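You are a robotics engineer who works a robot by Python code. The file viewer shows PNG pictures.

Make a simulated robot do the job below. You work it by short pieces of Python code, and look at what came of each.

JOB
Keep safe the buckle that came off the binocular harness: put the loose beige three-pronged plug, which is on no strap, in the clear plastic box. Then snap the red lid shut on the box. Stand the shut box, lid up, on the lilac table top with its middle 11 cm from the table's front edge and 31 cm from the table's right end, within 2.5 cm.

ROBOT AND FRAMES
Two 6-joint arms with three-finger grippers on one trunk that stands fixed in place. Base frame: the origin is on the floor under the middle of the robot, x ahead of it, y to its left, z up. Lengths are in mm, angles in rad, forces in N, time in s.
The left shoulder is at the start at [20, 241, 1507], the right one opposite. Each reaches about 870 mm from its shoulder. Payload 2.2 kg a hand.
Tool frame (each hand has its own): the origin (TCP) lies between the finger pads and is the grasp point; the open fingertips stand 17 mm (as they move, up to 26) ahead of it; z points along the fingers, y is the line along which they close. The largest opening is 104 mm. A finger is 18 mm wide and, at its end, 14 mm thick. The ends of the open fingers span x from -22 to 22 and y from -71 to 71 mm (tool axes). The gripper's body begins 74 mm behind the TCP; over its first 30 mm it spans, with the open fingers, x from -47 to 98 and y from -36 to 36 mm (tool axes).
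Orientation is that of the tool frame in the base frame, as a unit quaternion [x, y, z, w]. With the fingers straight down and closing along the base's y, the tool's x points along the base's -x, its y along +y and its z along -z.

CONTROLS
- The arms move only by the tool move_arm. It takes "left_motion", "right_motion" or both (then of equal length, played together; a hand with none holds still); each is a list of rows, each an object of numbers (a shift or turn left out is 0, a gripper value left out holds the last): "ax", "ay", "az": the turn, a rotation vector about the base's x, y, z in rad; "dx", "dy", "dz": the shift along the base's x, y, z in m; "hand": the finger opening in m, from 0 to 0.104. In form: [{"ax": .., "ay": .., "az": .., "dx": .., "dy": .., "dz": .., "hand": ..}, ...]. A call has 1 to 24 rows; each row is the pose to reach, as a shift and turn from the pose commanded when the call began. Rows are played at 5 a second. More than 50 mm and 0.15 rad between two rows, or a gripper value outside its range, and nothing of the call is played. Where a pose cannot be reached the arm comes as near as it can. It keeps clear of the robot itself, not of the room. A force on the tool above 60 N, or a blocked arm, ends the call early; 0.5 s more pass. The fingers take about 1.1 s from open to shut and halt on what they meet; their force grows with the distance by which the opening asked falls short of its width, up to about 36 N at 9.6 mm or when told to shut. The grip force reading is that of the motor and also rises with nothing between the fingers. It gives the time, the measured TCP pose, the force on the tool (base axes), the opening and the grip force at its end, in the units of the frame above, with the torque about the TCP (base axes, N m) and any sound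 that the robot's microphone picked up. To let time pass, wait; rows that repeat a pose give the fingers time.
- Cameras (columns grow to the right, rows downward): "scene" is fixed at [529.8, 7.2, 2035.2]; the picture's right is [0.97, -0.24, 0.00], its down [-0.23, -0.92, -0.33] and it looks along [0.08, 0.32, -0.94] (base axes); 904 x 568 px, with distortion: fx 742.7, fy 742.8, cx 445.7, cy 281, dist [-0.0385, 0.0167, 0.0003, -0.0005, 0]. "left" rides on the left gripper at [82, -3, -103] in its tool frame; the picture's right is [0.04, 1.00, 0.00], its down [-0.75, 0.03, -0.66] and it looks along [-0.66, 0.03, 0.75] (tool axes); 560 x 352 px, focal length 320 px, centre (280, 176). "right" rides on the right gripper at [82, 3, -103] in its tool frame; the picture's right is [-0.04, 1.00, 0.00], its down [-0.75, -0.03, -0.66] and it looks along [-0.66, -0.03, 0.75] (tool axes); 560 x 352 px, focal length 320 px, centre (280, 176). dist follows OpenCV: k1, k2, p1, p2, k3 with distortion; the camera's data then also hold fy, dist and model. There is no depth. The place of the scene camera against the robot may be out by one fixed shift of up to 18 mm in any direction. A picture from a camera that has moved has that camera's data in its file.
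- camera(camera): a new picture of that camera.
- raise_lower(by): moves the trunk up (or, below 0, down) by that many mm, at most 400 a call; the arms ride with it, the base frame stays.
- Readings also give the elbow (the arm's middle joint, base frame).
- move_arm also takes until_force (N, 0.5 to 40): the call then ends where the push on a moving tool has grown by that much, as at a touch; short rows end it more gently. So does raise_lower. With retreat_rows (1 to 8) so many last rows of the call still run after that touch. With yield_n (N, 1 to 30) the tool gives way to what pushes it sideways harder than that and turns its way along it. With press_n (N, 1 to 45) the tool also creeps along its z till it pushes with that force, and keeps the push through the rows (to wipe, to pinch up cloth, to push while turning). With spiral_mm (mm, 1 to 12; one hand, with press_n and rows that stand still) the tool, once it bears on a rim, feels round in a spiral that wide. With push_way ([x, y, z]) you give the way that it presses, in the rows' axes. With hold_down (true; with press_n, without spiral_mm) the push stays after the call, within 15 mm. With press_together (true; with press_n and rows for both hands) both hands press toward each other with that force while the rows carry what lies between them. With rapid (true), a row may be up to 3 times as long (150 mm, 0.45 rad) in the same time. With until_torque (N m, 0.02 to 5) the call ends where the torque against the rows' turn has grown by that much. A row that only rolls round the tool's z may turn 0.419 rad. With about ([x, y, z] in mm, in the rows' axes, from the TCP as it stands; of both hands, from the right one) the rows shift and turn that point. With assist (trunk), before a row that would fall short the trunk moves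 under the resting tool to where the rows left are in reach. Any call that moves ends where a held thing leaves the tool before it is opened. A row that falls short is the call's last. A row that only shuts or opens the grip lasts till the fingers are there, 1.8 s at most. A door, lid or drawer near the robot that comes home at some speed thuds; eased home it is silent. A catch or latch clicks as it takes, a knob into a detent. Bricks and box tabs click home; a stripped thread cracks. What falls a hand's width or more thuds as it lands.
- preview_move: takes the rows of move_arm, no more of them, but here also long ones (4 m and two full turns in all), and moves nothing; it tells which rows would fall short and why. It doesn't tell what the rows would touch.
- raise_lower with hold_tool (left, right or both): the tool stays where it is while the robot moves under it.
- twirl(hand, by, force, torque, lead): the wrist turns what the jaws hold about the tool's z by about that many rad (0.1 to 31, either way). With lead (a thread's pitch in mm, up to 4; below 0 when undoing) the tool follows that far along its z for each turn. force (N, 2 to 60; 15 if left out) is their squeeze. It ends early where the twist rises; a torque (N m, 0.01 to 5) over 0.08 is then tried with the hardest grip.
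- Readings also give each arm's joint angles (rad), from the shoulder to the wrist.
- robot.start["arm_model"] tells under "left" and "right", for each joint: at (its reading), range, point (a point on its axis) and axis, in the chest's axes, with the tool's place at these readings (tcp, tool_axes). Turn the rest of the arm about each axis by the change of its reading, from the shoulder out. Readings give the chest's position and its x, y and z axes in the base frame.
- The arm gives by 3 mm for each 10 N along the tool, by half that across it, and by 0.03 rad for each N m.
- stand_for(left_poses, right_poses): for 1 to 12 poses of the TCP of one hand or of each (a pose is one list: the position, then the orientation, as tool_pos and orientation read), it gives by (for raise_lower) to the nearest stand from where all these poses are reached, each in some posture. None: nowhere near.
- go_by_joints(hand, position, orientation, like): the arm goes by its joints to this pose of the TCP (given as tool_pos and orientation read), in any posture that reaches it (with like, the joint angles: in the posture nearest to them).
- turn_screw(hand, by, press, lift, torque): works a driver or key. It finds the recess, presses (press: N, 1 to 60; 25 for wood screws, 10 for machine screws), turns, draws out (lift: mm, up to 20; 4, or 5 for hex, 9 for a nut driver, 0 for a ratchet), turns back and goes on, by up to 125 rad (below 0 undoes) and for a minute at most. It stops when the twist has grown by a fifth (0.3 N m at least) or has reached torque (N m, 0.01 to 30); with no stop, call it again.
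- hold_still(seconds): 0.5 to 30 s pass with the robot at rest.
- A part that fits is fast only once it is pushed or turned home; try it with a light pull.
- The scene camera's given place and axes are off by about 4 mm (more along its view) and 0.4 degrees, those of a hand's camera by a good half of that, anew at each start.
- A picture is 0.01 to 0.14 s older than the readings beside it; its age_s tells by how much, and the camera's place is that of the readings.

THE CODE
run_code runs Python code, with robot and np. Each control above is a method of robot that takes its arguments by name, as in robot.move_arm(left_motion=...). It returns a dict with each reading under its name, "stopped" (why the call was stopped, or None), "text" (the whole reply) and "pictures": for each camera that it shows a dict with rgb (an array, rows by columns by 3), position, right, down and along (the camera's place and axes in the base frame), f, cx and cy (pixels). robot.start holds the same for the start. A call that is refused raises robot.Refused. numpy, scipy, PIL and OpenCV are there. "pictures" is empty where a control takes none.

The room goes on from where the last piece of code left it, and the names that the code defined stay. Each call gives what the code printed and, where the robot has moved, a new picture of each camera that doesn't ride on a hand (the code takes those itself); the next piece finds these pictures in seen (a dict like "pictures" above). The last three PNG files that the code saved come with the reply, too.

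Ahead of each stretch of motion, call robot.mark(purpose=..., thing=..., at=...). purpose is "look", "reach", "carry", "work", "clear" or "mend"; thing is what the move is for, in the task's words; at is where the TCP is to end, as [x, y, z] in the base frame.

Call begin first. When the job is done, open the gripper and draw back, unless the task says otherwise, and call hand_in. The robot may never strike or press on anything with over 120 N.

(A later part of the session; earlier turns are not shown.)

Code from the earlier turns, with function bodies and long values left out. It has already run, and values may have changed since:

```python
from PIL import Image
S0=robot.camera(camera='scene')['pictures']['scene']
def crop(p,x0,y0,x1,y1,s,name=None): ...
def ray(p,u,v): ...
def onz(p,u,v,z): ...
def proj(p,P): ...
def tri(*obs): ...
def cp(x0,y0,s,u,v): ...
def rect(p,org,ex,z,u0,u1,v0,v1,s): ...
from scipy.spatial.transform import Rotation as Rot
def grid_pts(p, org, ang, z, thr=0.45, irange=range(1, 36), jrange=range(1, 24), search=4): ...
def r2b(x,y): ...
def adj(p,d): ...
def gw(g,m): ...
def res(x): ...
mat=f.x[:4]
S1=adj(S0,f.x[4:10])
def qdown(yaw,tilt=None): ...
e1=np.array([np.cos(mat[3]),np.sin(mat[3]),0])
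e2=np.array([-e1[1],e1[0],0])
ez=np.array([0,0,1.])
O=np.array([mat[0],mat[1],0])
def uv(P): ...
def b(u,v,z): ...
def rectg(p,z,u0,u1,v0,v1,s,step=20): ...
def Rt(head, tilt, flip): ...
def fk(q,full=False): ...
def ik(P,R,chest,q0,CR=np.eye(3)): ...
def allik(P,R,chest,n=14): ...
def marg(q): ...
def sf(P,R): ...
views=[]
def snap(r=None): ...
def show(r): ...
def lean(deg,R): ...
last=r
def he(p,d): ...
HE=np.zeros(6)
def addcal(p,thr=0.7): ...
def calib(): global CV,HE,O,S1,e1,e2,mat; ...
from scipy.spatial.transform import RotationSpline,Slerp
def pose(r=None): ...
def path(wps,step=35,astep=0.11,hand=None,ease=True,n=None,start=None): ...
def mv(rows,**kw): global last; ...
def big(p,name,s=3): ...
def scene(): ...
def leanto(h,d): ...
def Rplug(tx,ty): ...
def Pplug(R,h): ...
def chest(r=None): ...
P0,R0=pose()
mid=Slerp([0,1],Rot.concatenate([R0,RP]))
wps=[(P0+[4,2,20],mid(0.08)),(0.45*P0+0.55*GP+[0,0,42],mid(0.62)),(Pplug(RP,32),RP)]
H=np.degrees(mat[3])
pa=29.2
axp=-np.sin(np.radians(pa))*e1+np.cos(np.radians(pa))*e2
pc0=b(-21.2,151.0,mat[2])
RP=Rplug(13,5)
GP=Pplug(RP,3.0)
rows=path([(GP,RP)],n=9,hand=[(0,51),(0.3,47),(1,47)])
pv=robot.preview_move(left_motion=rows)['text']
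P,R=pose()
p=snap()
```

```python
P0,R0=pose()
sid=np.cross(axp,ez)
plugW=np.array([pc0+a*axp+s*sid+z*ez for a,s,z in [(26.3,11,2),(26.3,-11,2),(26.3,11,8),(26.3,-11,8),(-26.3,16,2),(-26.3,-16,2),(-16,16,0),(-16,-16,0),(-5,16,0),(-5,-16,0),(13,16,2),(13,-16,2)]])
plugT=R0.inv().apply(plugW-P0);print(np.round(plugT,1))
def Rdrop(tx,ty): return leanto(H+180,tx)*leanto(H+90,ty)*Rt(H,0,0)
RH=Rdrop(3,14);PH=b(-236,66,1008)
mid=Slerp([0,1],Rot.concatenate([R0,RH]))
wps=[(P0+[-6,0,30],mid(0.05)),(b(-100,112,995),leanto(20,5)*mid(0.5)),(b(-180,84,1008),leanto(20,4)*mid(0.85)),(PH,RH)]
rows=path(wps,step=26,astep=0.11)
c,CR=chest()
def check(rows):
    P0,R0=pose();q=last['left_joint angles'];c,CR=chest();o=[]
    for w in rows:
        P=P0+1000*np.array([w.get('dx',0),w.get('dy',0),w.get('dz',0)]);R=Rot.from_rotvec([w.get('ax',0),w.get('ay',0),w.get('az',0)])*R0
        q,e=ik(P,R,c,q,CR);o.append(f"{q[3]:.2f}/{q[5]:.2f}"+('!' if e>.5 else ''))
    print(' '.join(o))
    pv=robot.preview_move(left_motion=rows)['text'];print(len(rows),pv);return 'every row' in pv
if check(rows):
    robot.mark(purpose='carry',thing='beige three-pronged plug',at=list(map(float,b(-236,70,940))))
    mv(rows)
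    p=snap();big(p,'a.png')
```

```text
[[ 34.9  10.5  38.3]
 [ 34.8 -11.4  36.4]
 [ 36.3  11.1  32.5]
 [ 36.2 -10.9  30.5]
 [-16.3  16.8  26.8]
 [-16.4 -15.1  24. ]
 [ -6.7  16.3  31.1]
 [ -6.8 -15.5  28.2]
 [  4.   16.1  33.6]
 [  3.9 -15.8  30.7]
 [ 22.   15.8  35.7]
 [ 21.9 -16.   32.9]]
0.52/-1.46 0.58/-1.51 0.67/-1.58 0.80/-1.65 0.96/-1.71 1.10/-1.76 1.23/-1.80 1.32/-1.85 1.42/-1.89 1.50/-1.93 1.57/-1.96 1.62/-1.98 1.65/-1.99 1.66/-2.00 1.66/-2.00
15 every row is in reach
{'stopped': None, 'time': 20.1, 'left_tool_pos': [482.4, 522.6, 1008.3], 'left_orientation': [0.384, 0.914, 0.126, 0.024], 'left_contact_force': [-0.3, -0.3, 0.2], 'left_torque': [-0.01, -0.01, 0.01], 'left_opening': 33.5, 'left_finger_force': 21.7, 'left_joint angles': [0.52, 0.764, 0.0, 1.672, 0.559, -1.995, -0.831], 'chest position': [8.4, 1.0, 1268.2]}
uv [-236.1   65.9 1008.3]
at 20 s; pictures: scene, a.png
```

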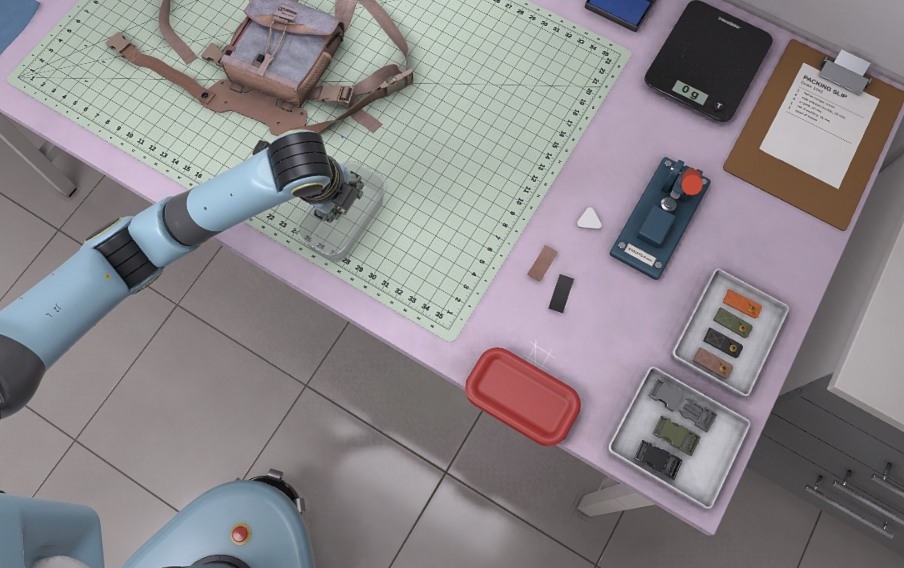

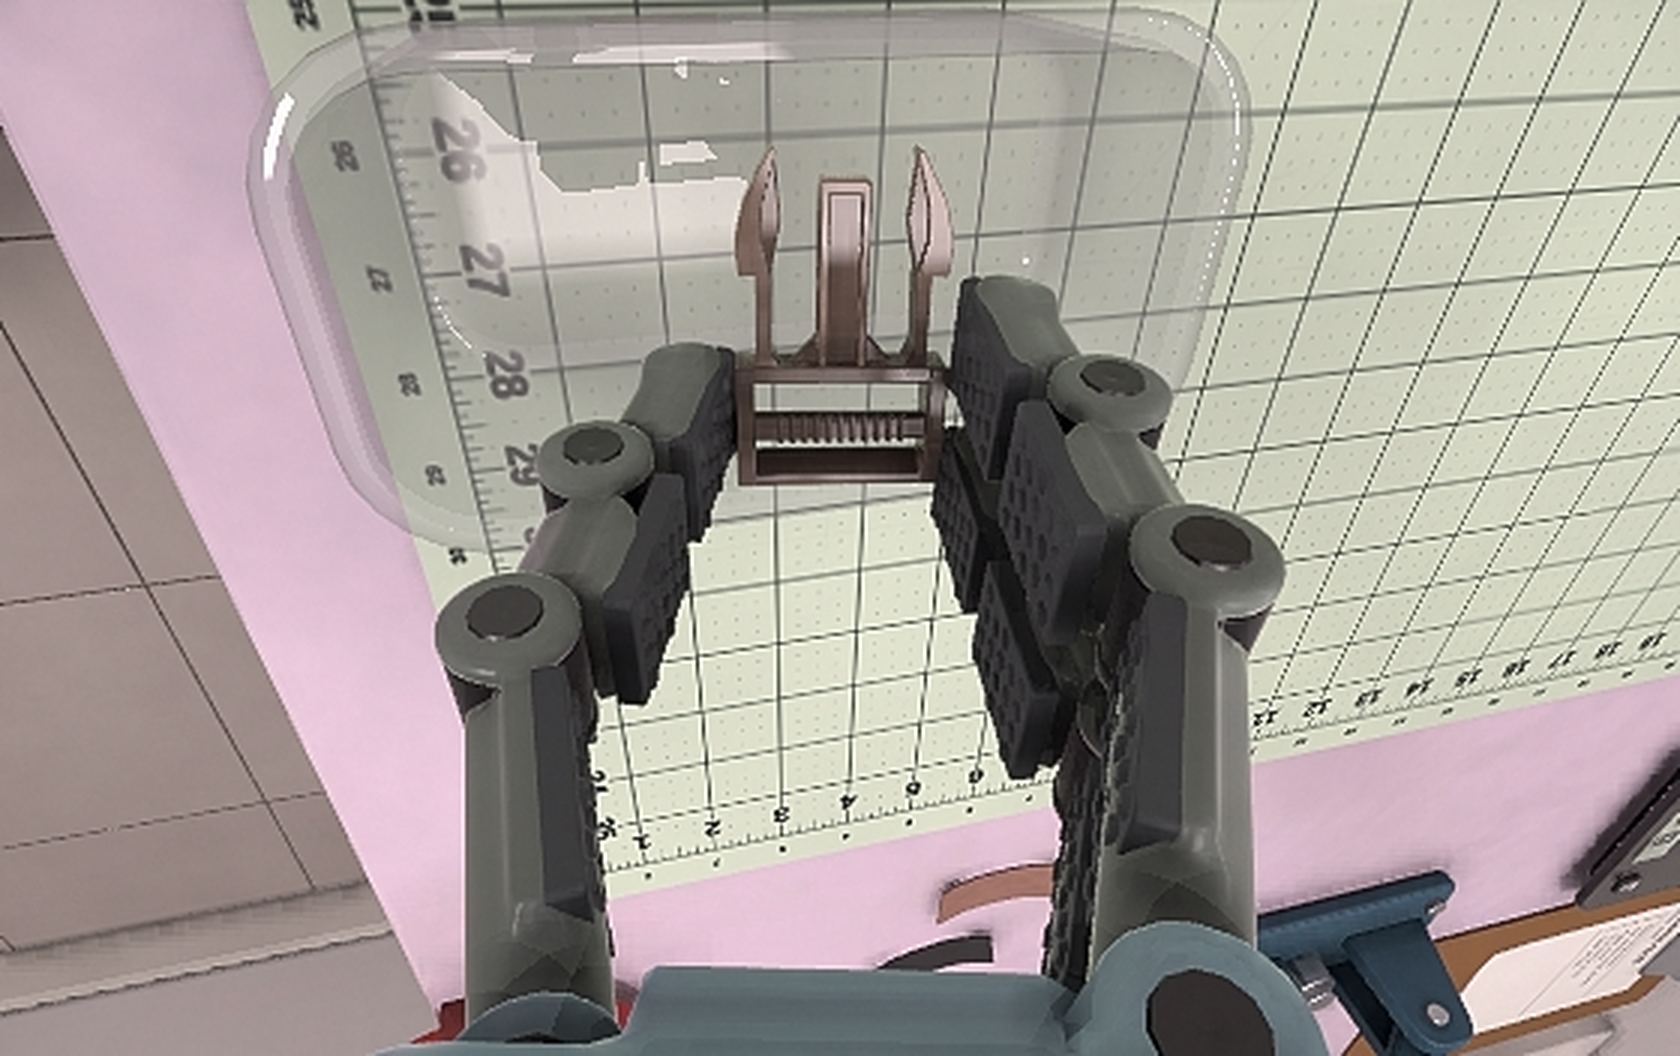

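```python
addcal(views[-1],0.65);calib();H=np.degrees(mat[3])
VB=CV[-1];print(uv(VB['position']),uv(S1['position']),uv(CV[0]['position']))
def enh(im,g=2.0):
    x=im.astype(float);m=np.median(x.reshape(-1,3),0);return np.clip((x-m)*g+150,0,255).astype(np.uint8)
Sf=dict(S1);Sf['rgb']=S0['rgb']
Image.fromarray(np.hstack([enh(rectg(q,959,-300,-185,-20,165,5,10)) for q in (VB,Sf,CV[0])])).save('a.png')
Image.fromarray(np.hstack([enh(rectg(q,903,-300,-185,-20,165,5,10)) for q in (VB,Sf,CV[0])])).save('b.png')
```

```text
grid points 91
mat [602.3314 308.7549 900.3742  -0.7882] HE [ 1.4336 -2.0626 -0.6333  0.0014 -0.0011 -0.0013] scene [-10.9051  -6.4826  -0.6407   0.0021  -0.0029  -0.0003]
[[-0.0817 -0.0122 -0.0488  0.     -0.0004  0.001 ]
 [-0.4599  0.4656  0.126   0.0008  0.0005 -0.0002]
 [ 0.5292 -0.5597 -0.2033 -0.0002 -0.0006 -0.0008]
 [ 0.021   0.0655 -0.0582  0.0003 -0.0002 -0.0006]
 [ 0.0385 -0.0048  0.1848 -0.0009  0.0004  0.0007]]
[0.08, 0.1, 0.14, 0.13, 0.05]
sd [0.3779 0.3074 1.3097 0.0016]
[-314.9954   36.4762 1111.5827] [ 159.5854 -276.3715 2034.5593] [-304.8543 -203.3292 1368.3728]
at 20 s; pictures: a.png, b.png
```

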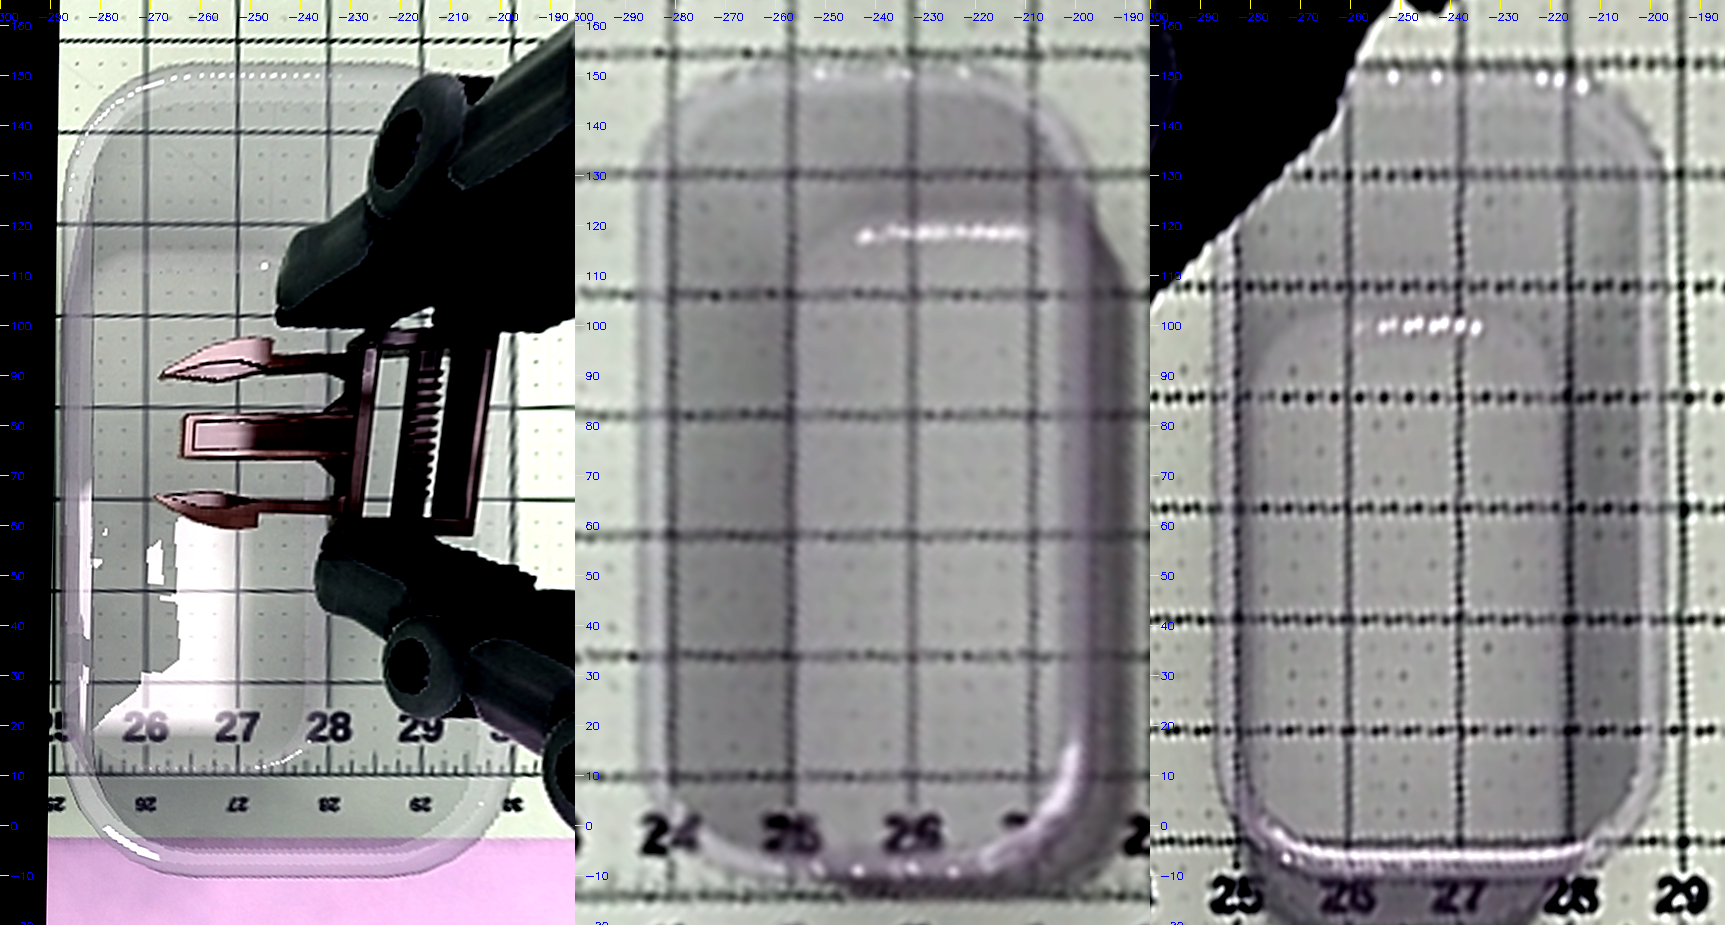

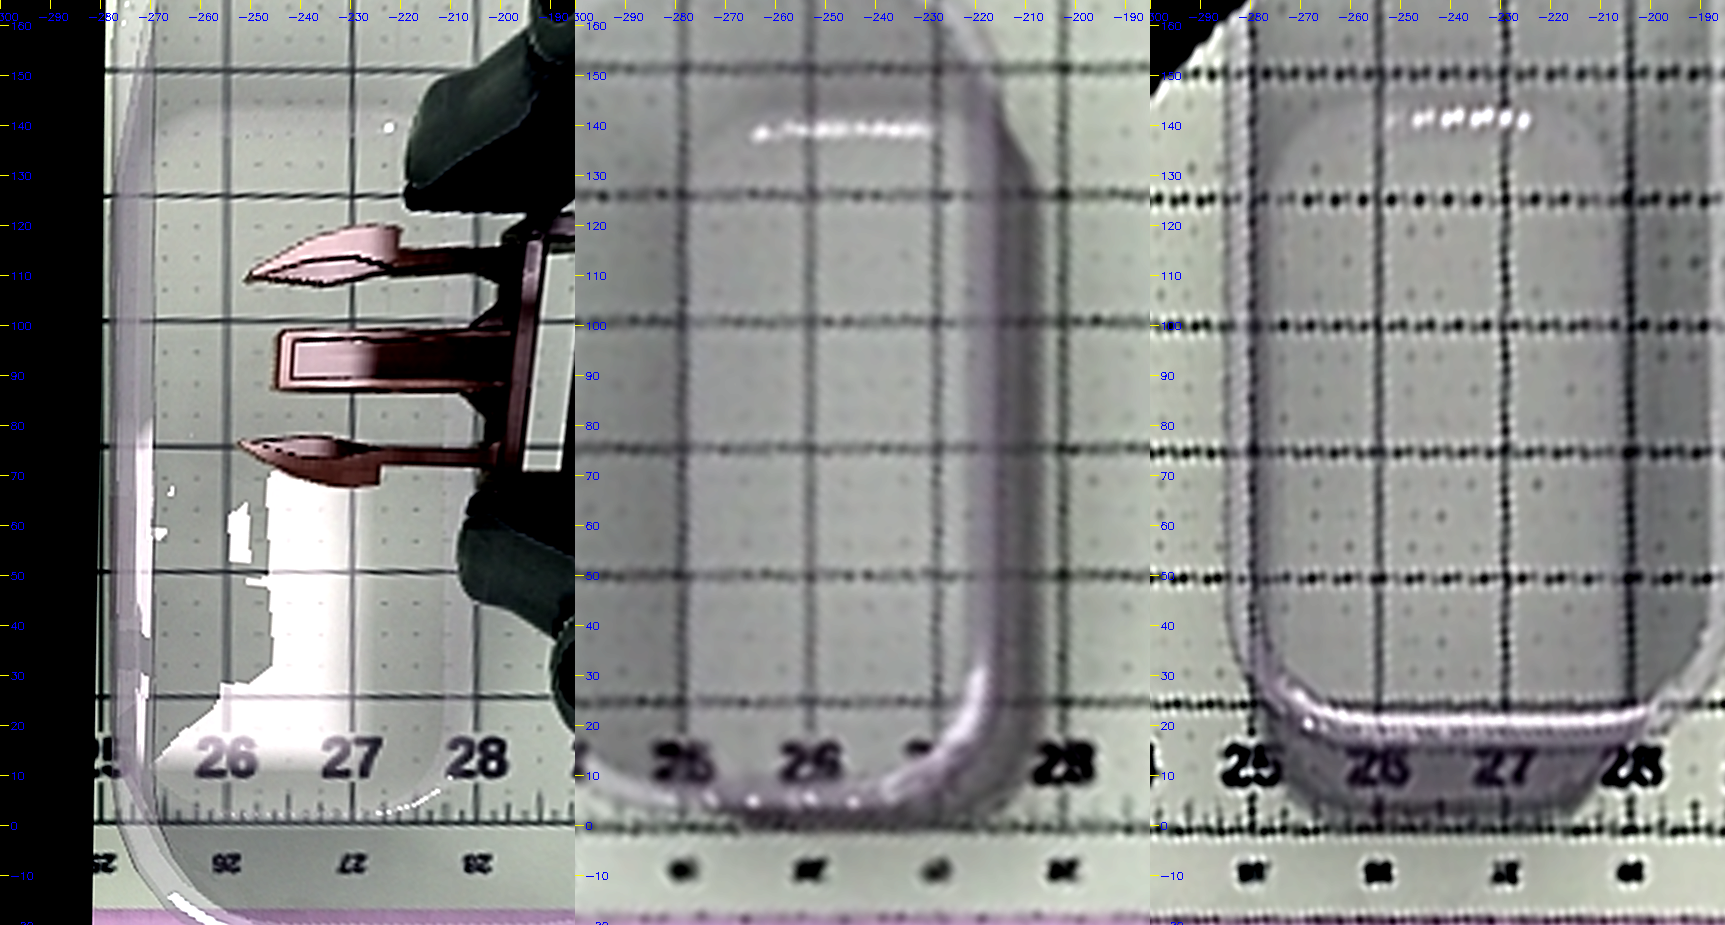

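```python
RD=Rdrop(4,6)
fing=np.array([[x,y,z] for x,y in [(22,17),(-22,17),(22,31),(-22,31),(9,-17),(-9,-17),(9,-31),(-9,-31)] for z in (26,-25)])
W=RD.apply(np.vstack([plugT,fing]));U=W@e1
low=W[:,2]<-15
du=-(U[low].min()+U[low].max())/2
PD=b(-242.1+du,68,mat[2]+2+1.5-W[:,2].min());print(uv(PD),U[low].min(),U[low].max(),U[~low].min()+du,U[~low].max()+du,np.round(W[:12,2]+PD[2],1))
P0,R0=pose();mid=Slerp([0,1],Rot.concatenate([R0,RD]))
rows=path([(PD+[0,0,35],mid(0.4)),(PD,RD)],n=10)
if check(rows):
    robot.mark(purpose='carry',thing='beige three-pronged plug',at=list(map(float,PD)))
    mv(rows,until_force=3)
    p=snap();big(p,'a.png')
```

```text
[-233.1039   68.      938.6996] -38.360916575380855 20.36871390028531 -11.09199312705445 32.90290660242603 [904.2 903.9 910.1 909.8 912.7 912.2 909.1 908.6 907.3 906.8 906.4 905.9]
1.66/-1.99 1.65/-1.99 1.63/-1.98 1.60/-1.97 1.58/-1.96 1.55/-1.95 1.52/-1.95 1.49/-1.94 1.47/-1.94 1.46/-1.94
10 every row is in reach
{'stopped': None, 'time': 23.4, 'left_tool_pos': [485.9, 522.4, 939.3], 'left_orientation': [0.385, 0.921, 0.063, -0.011], 'left_contact_force': [0.0, 0.0, 0.6], 'left_torque': [0.02, 0.0, -0.02], 'left_opening': 33.5, 'left_finger_force': 21.7, 'left_joint angles': [0.522, 0.677, 0.0, 1.466, 0.517, -1.937, -0.915], 'chest position': [8.3, 0.9, 1268.3]}
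uv [-233.6   68.1  939.3]
at 23 s; pictures: scene, a.png
```

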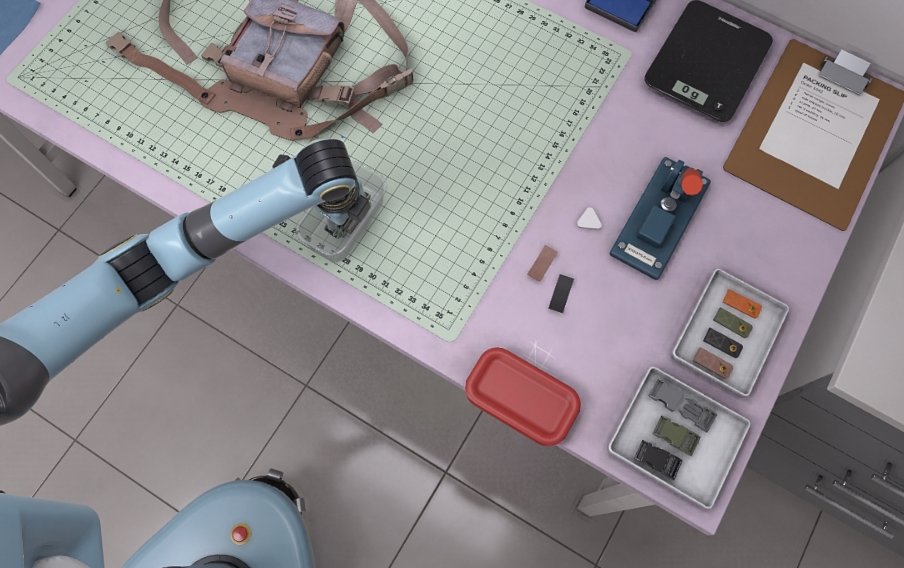

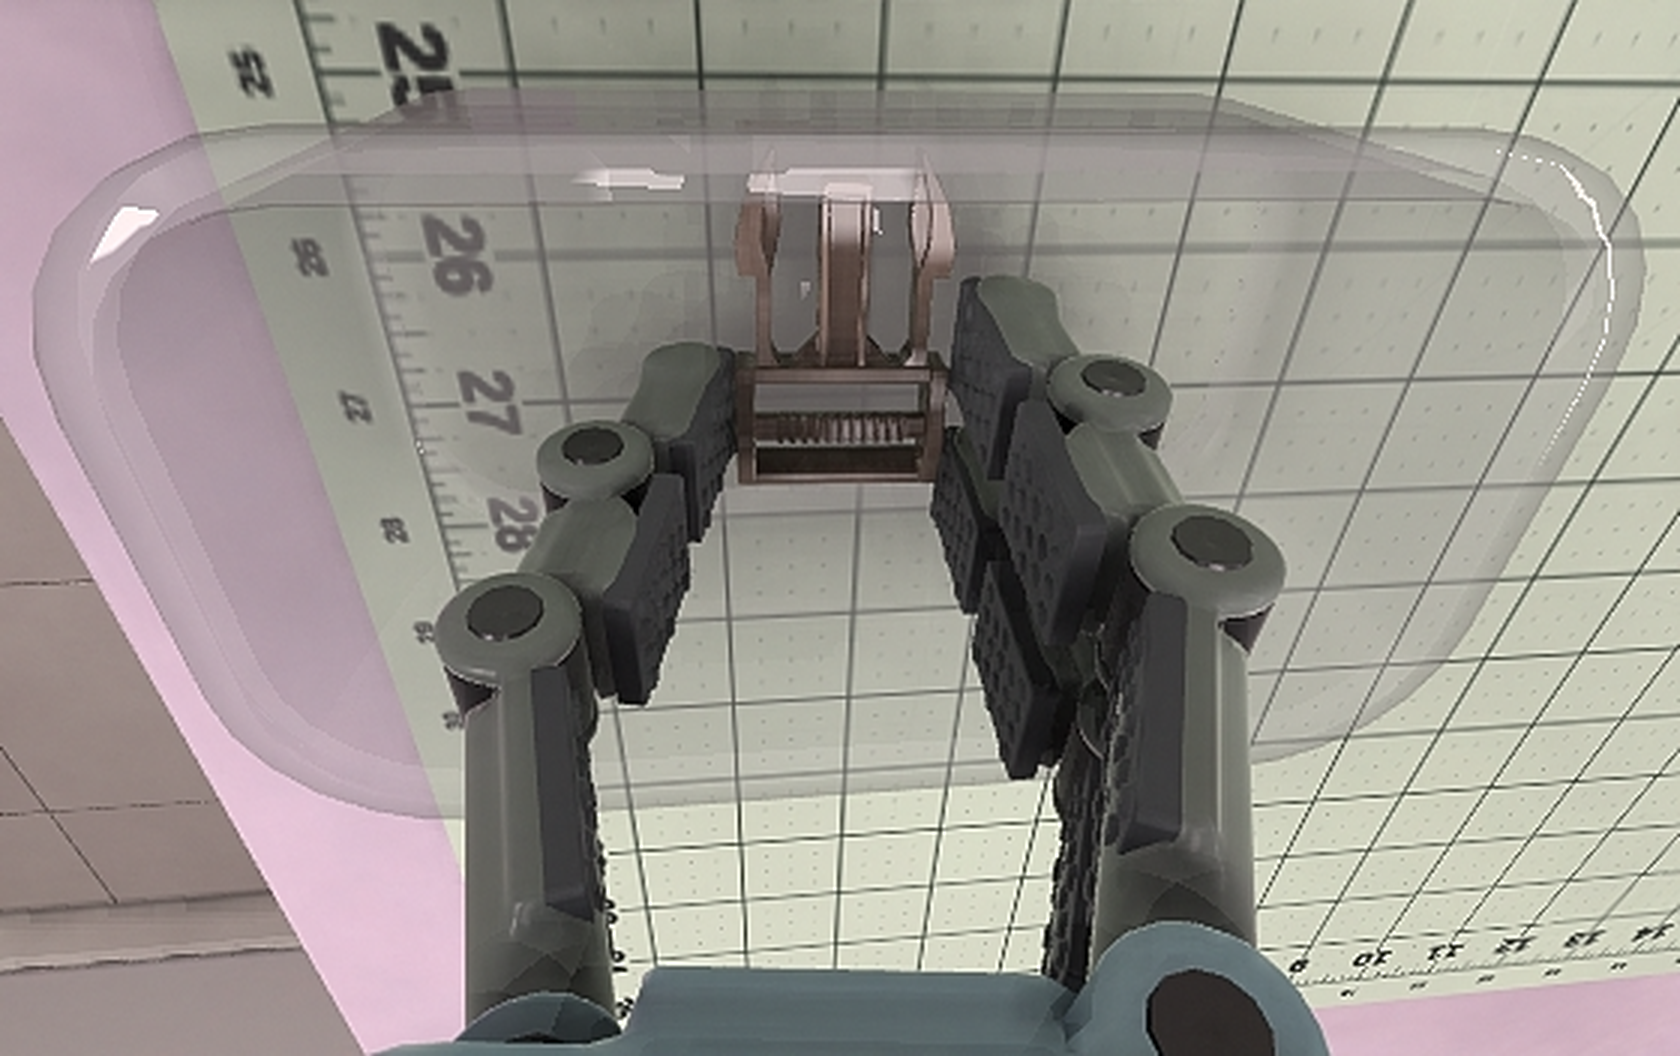

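```python
addcal(views[-1],0.55);calib();H=np.degrees(mat[3])
VC=CV[-1];VB=CV[-2]
Image.fromarray(np.hstack([enh(rectg(q,959,-300,-185,-20,165,5,10)) for q in (VB,VC,Sf)])).save('a.png')
V0=he(views[0],HE)
Sf=dict(S1);Sf['rgb']=S0['rgb']
def onu(p,x,y,u):
    o,d=ray(p,x,y);t=(u-(o-O)@e1)/(d@e1);return uv(o+t*d)
for q,pt in [(CV[2],(293,715)),(CV[2],(250,794)),(CV[1],(558,549)),(CV[1],(543,601))]:
    print(onu(q,*cp(0,0,3,*pt),67.5),onu(q,*cp(0,0,3,*pt),66))
Image.fromarray(np.vstack([np.hstack([rectg(q,920,45,255,-100,30,4,10) for q in pr]) for pr in ((Sf,V0),(CV[1],CV[2]))])).save('b.png')
im=Image.new('RGB',(1500,1000));im.paste(crop(CV[2],50,225,225,352,6),(0,0));im.paste(crop(CV[1],140,170,235,320,6),(930,100));im.save('c.png')
```

```text
grid points 59
mat [602.2985 308.7503 900.6557  -0.788 ] HE [ 1.4346 -2.047  -0.7523  0.0011 -0.0014 -0.0014] scene [-10.8797  -6.5035  -0.3597   0.0021  -0.0029  -0.0001]
[[-0.1219 -0.0365  0.0604  0.0003 -0.0002  0.0013]
 [-0.4903  0.5036  0.2537  0.0009  0.0004 -0.0001]
 [ 0.5007 -0.5502 -0.056  -0.0002 -0.0007 -0.0006]
 [ 0.0116  0.0604  0.0071  0.0003 -0.0001 -0.0004]
 [ 0.0115 -0.0357  0.3384 -0.0005  0.0004  0.001 ]
 [ 0.1034  0.0386 -1.2332 -0.0006  0.0003 -0.0009]]
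[0.08, 0.11, 0.15, 0.14, 0.05, 0.09]
sd [0.3688 0.3047 1.2999 0.0016]
[ 67.5    -59.7669 898.8222] [ 66.     -58.7841 899.9618]
[ 67.5    -59.7942 920.383 ] [ 66.     -58.8112 921.3494]
[ 67.5    -11.1077 898.1786] [ 66.     -10.5128 899.8138]
[ 67.5    -10.3993 919.2368] [ 66.      -9.8099 920.7044]
at 23 s; pictures: a.png, b.png, c.png
```

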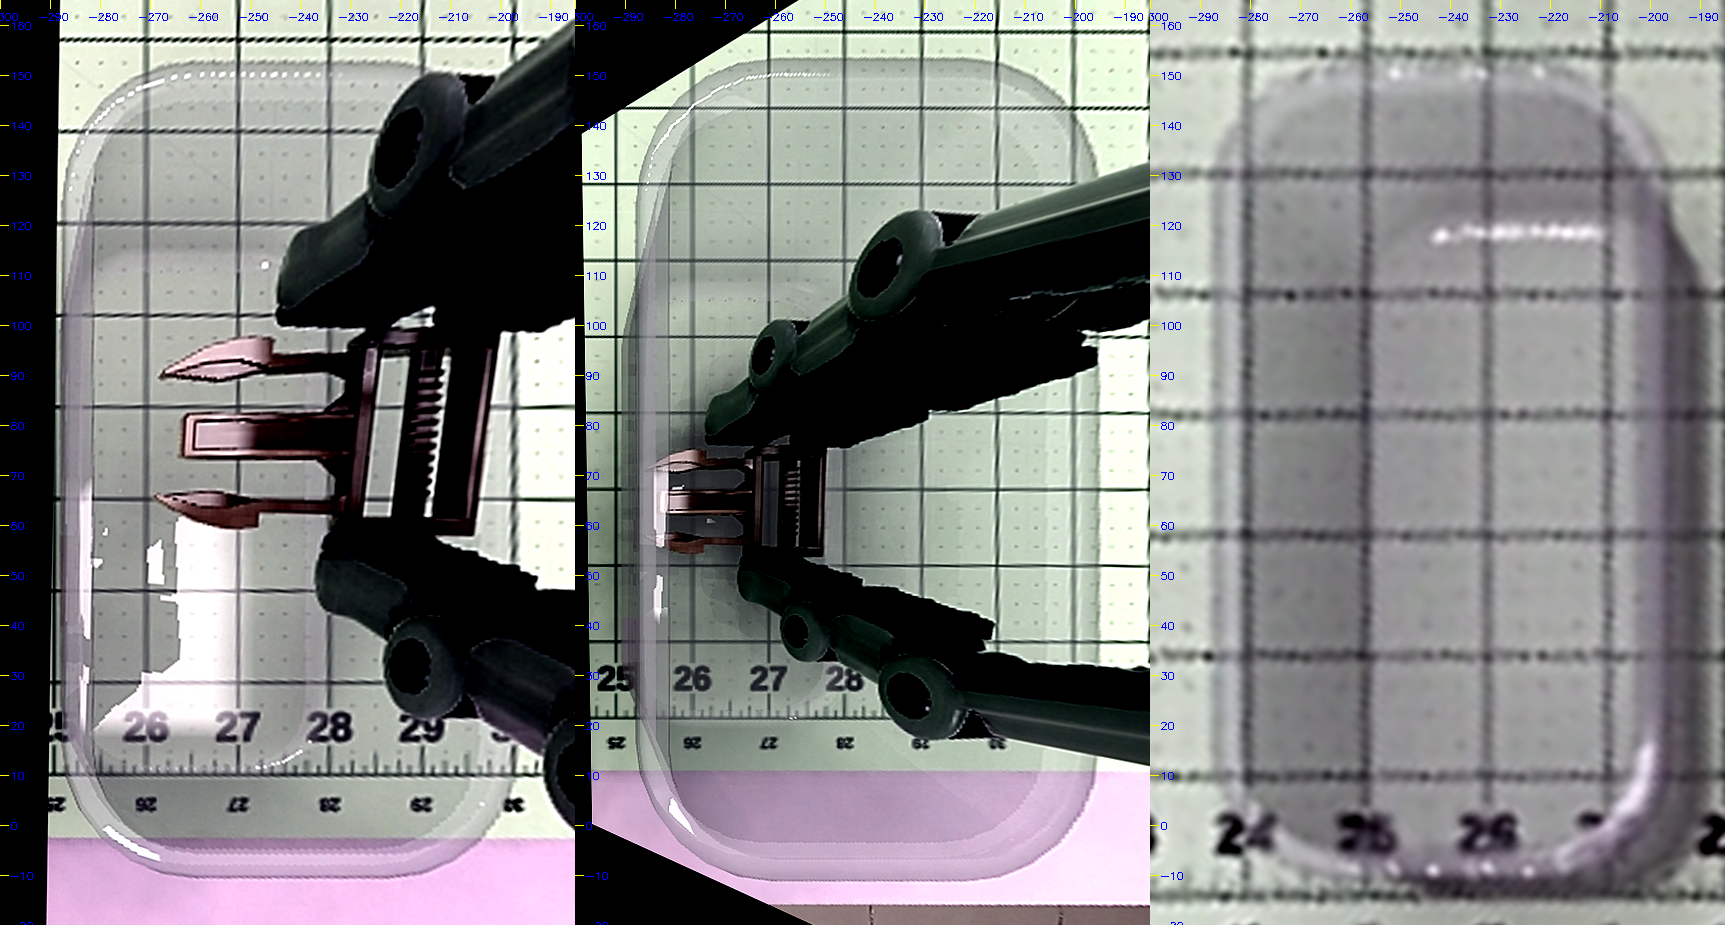

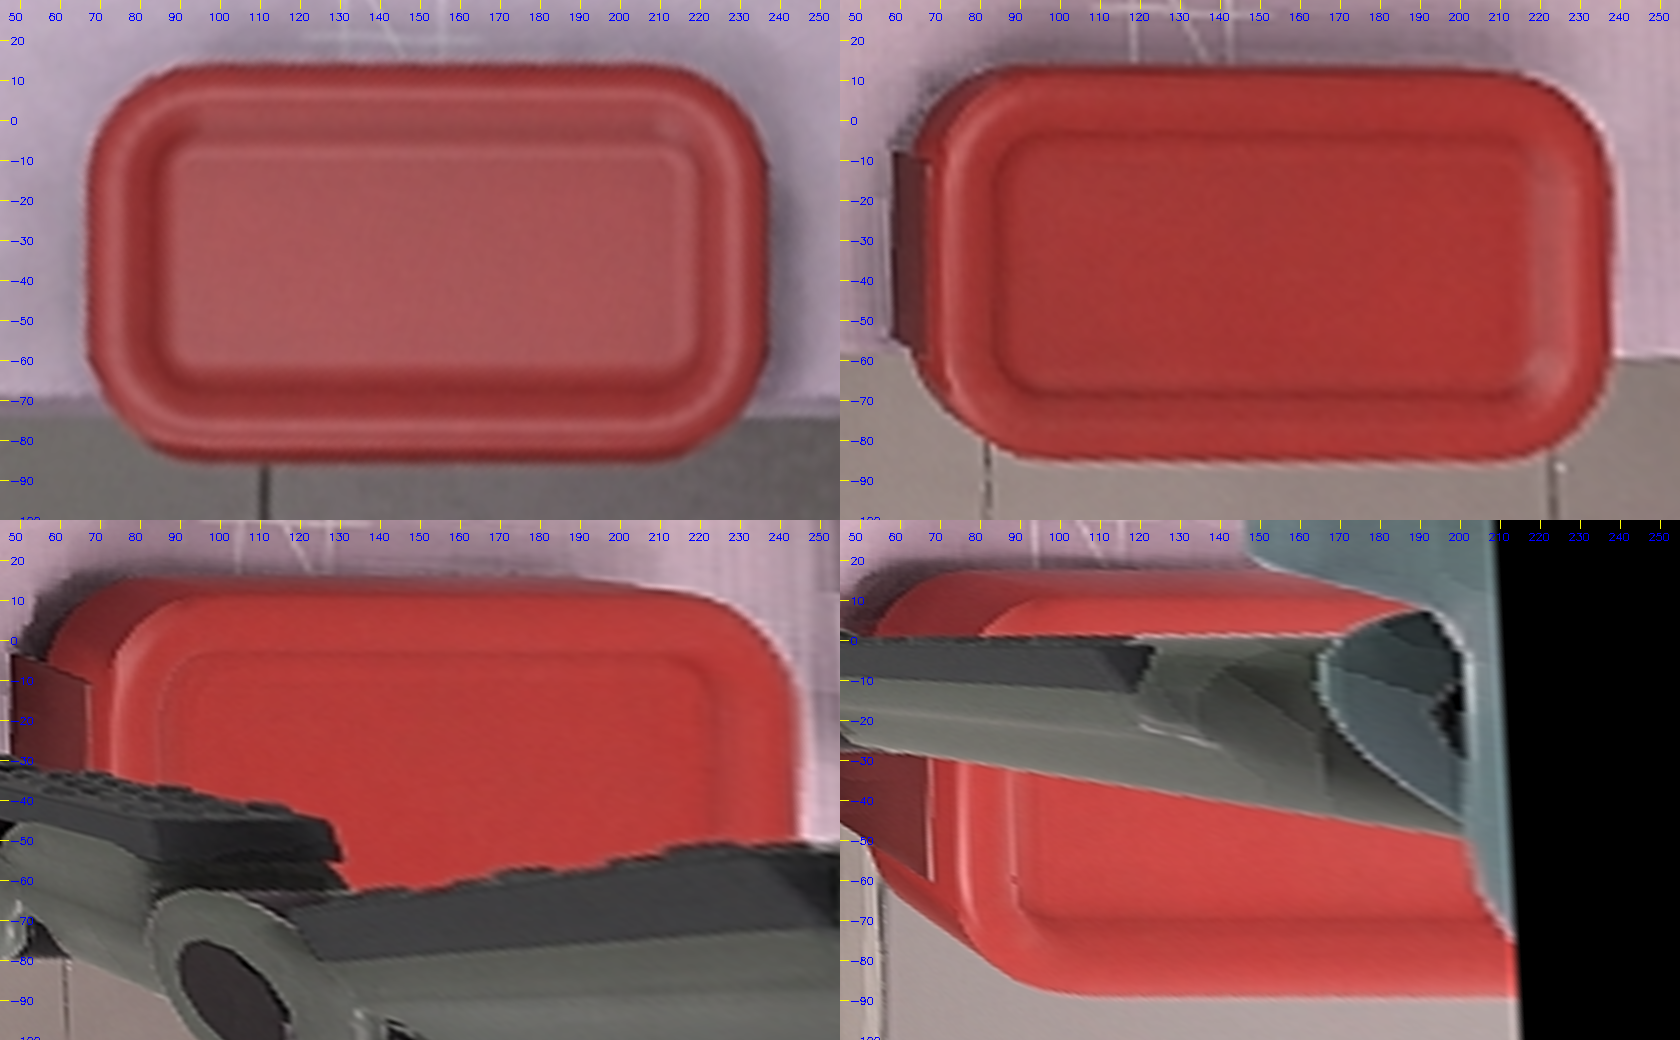

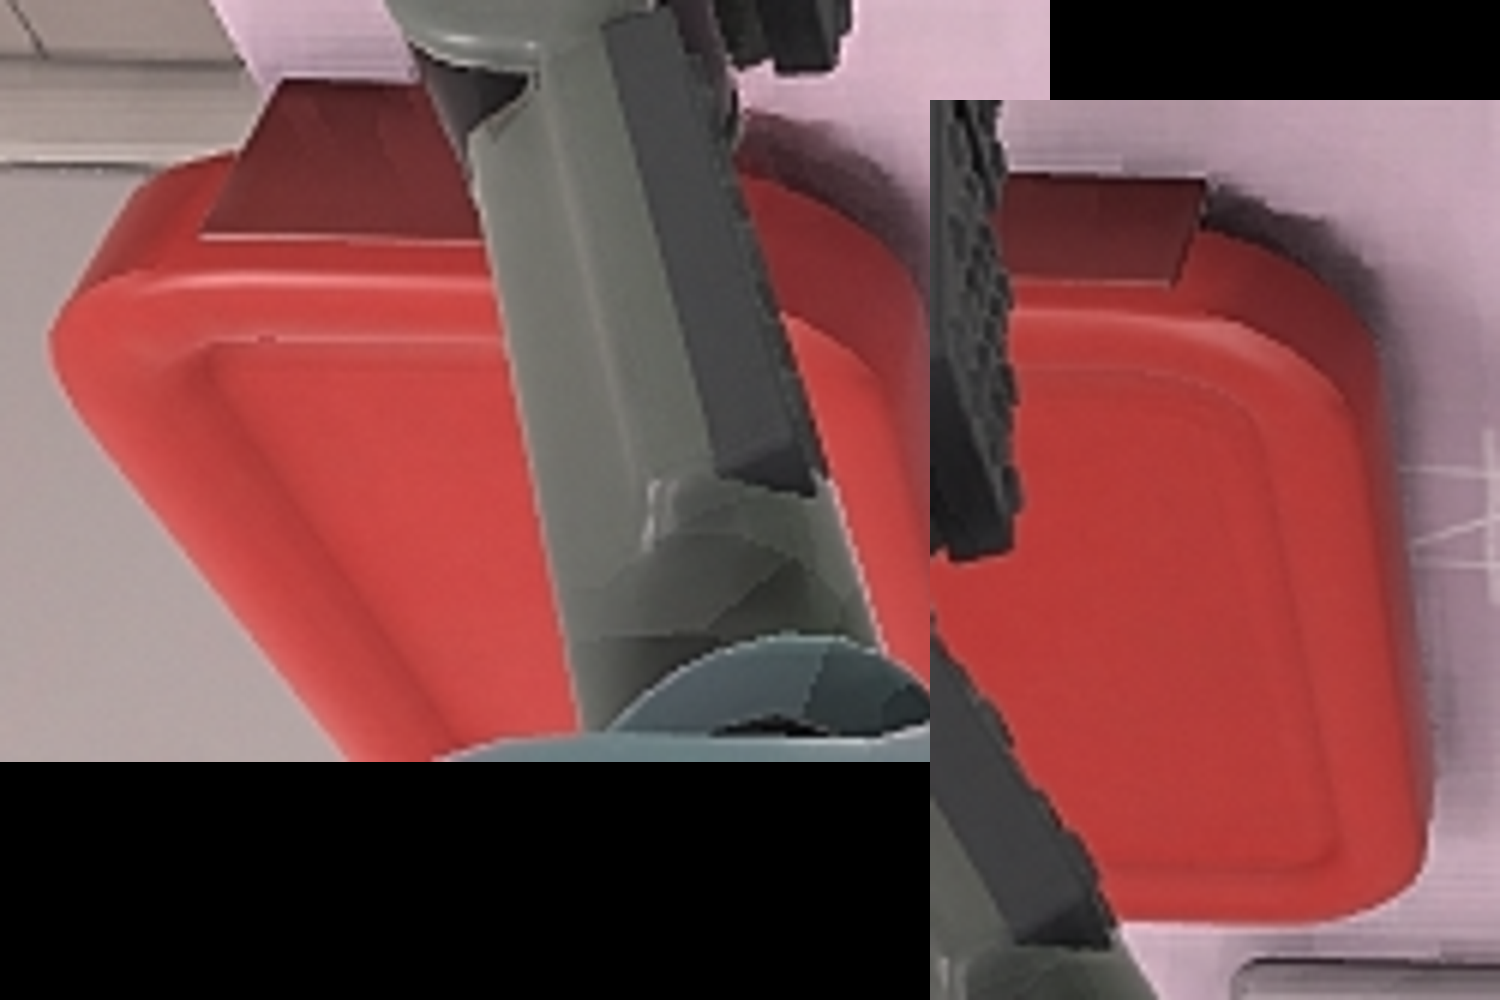

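```python
TL=27
RL=Rt(H,TL,0);GL=b(147,-35.5,927.2)
P0,R0=pose()
robot.mark(purpose='clear',thing='beige three-pronged plug',at=list(map(float,b(-237,68,995))))
rows=[dict(hand=0.040),dict(hand=0.047),dict(hand=0.047)]
rows2=path([(b(-238,68,965),Rdrop(1,7)),(b(-232,66,994),leanto(0,5)*Rdrop(0,8)),(b(-170,42,1006),leanto(H,15)*Rdrop(0,7)),(b(-30,-8,1000),leanto(H,24)*Rdrop(0,2)),(b(95,-34,982),RL),(GL+[0,0,32]-16*e1,RL)],step=30,astep=0.09,hand=[(0,47),(0.28,47),(0.7,104),(1,104)],n=21)
if check(rows+rows2):
    mv(rows)
    robot.mark(purpose='reach',thing='red lid',at=list(map(float,GL)))
    mv(rows2)
    p=snap();big(p,'a.png')
```

```text
1.46/-1.94 1.46/-1.94 1.46/-1.94 1.47/-1.94 1.49/-1.94 1.52/-1.94 1.58/-1.92 1.65/-1.87 1.66/-1.85 1.65/-1.84 1.65/-1.85 1.65/-1.86 1.64/-1.86 1.62/-1.87 1.60/-1.87 1.57/-1.86 1.52/-1.85 1.46/-1.82 1.39/-1.78 1.32/-1.74 1.26/-1.70 1.20/-1.66 1.17/-1.63 1.15/-1.62
24 every row is in reach
{'stopped': None, 'time': 24.6, 'left_tool_pos': [485.9, 522.9, 939.0], 'left_orientation': [0.386, 0.92, 0.058, -0.011], 'left_contact_force': [-0.5, -1.5, -0.1], 'left_torque': [0.05, -0.02, -0.02], 'left_opening': 46.7, 'left_finger_force': 0.1, 'left_joint angles': [0.525, 0.679, 0.0, 1.457, 0.525, -1.937, -0.916], 'chest position': [8.5, 1.0, 1268.2]}
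uv [-233.9   68.5  939. ]
{'stopped': None, 'time': 29.1, 'left_tool_pos': [671.2, 191.6, 958.6], 'left_orientation': [0.375, 0.897, -0.093, 0.213], 'left_contact_force': [-0.7, -0.6, 0.4], 'left_torque': [0.02, -0.01, -0.02], 'left_opening': 103.7, 'left_finger_force': 0.0, 'left_joint angles': [0.848, 0.038, 0.0, 1.141, 0.368, -1.625, -0.733], 'chest position': [8.6, 0.9, 1268.2]}
uv [131.6 -33.8 958.6]
at 29 s; pictures: scene, a.png
```

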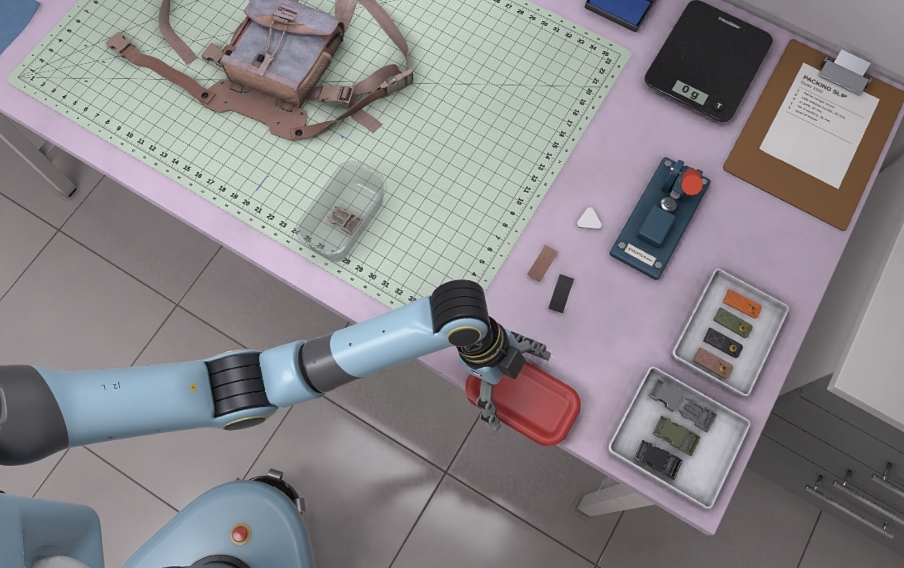

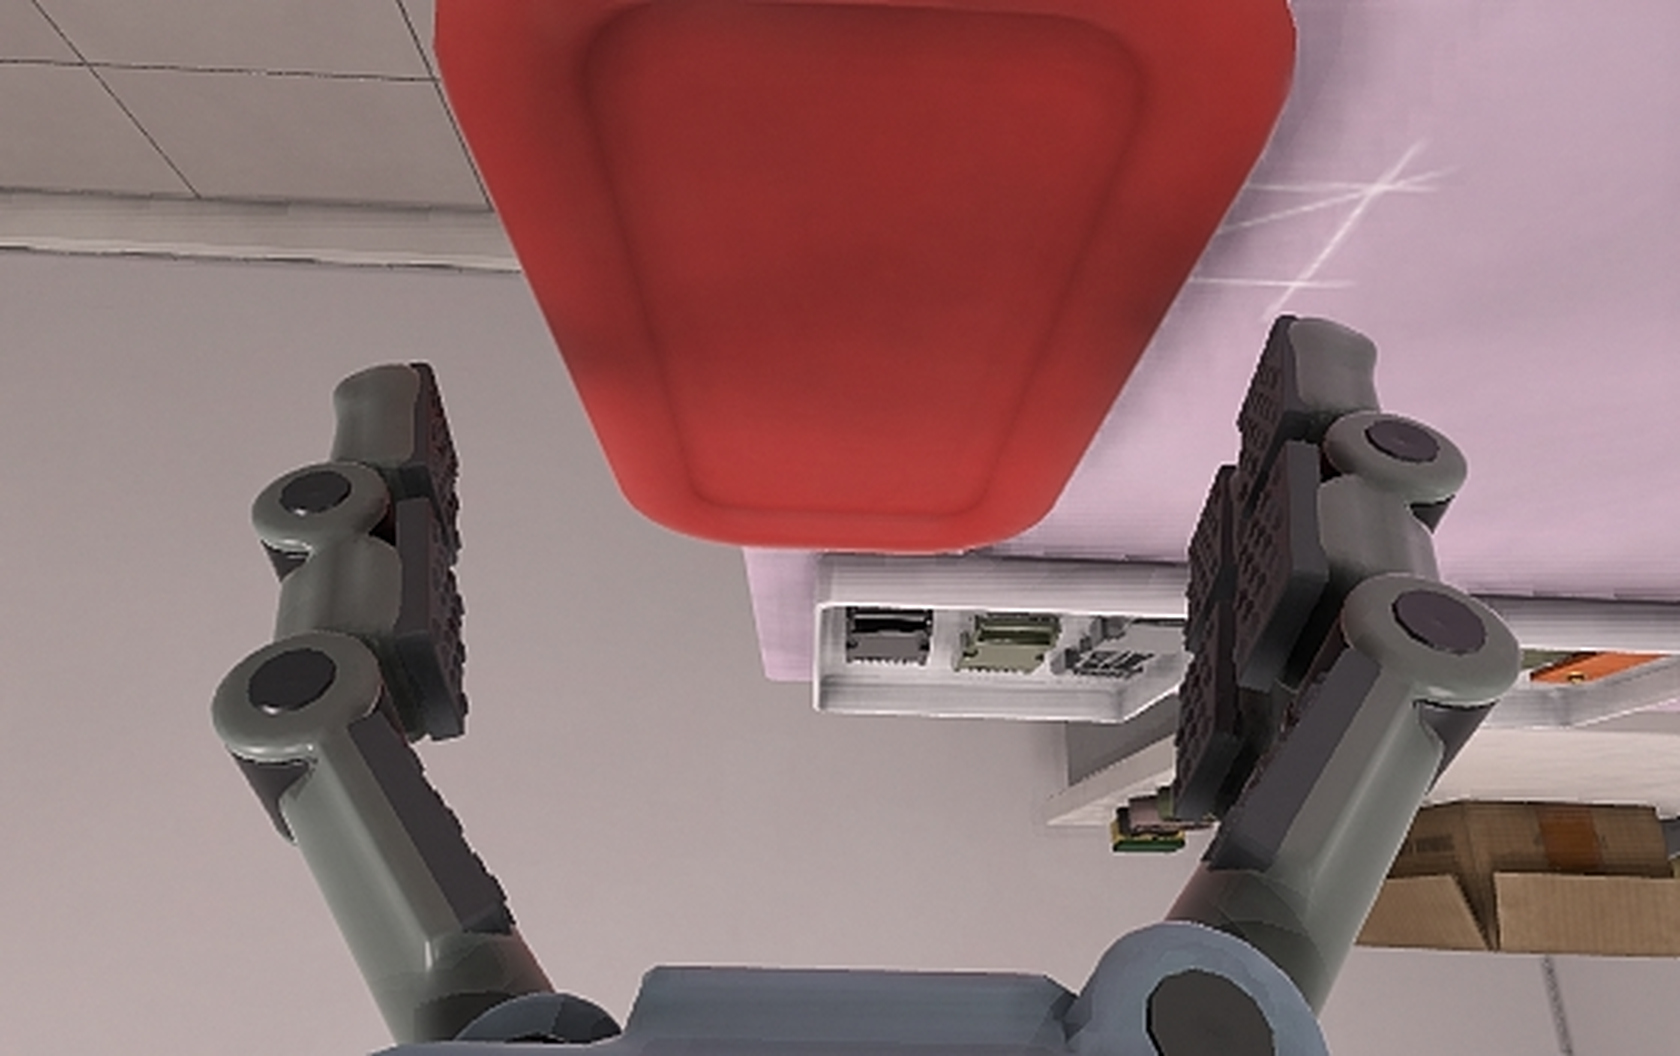

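```python
VL=he(views[-1],HE);P0,R0=pose()
def redness(p):
    x=p['rgb'].astype(np.float32);return x[...,0]-x[...,1]
def lid_edges(p,z,rowsr):
    m=redness(p);out=[[],[]]
    for y in rowsr:
        r_=m[y];ins=np.where(r_>60)[0]
        if len(ins)<20: continue
        for k,(x,d) in enumerate([(ins[0],-1),(ins[-1],1)]):
            hi=r_[x-3*d];lo=r_[x+4*d];t=(hi+lo)/2
            xx=x-2*d
            while r_[xx+d]>t: xx+=d
            xs=xx+d*(r_[xx]-t)/(r_[xx]-r_[xx+d])
            out[k].append(uv(onz(p,xs,y,z)))
    return [np.array(o) for o in out]
for z in (922,924):
    E=lid_edges(VL,z,range(35,155,3))
    fs=[np.polyfit(e[:,0]-152,e[:,1],1) for e in E];print(z,fs,'centre',(fs[0][1]+fs[1][1])/2,'width',fs[1][1]-fs[0][1],'yaw',np.degrees((fs[0][0]+fs[1][0])/2))
def intool(p,x,y,xt,PR=None):
    P,R=PR or pose();o,d=ray(p,x,y);o=R.inv().apply(o-P);d=R.inv().apply(d);return o+d*(xt-o[0])/d[0]
print('pad corners',intool(VL,*cp(0,0,3,429,364),9),intool(VL,*cp(0,0,3,1278,318),22),intool(VL,*cp(0,0,3,1221,467),-4))
print('tool yaw/roll',np.degrees((R0*RL.inv()).as_rotvec())@np.array([e1,e2,ez]).T)
im=Image.new('RGB',(1600,1000));im.paste(crop(VL,100,110,165,210,10),(0,0));im.paste(crop(VL,385,100,465,200,10),(700,0));im.save('a.png')
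Sn=scene();Image.fromarray(np.hstack([enh(rectg(Sn,959,-300,-185,-20,165,5,10)),enh(rectg(Sf,959,-300,-185,-20,165,5,10))])).save('b.png')
```

```text
922 [array([  0.0004, -82.5835]), array([-0.0013, 16.296 ])] centre -33.14374915529575 width 98.87952926056019 yaw -0.027547146087255628
924 [array([  0.0004, -81.5362]), array([-0.0013, 15.1345])] centre -33.200896404186544 width 96.67070303095748 yaw -0.027547146087268107
pad corners [  9.     -59.7997  18.2285] [22.     59.6818 17.311 ] [-4.     59.6783 17.5805]
tool yaw/roll [-0.4063  0.1148 -0.325 ]
at 29 s; pictures: a.png, b.png
```

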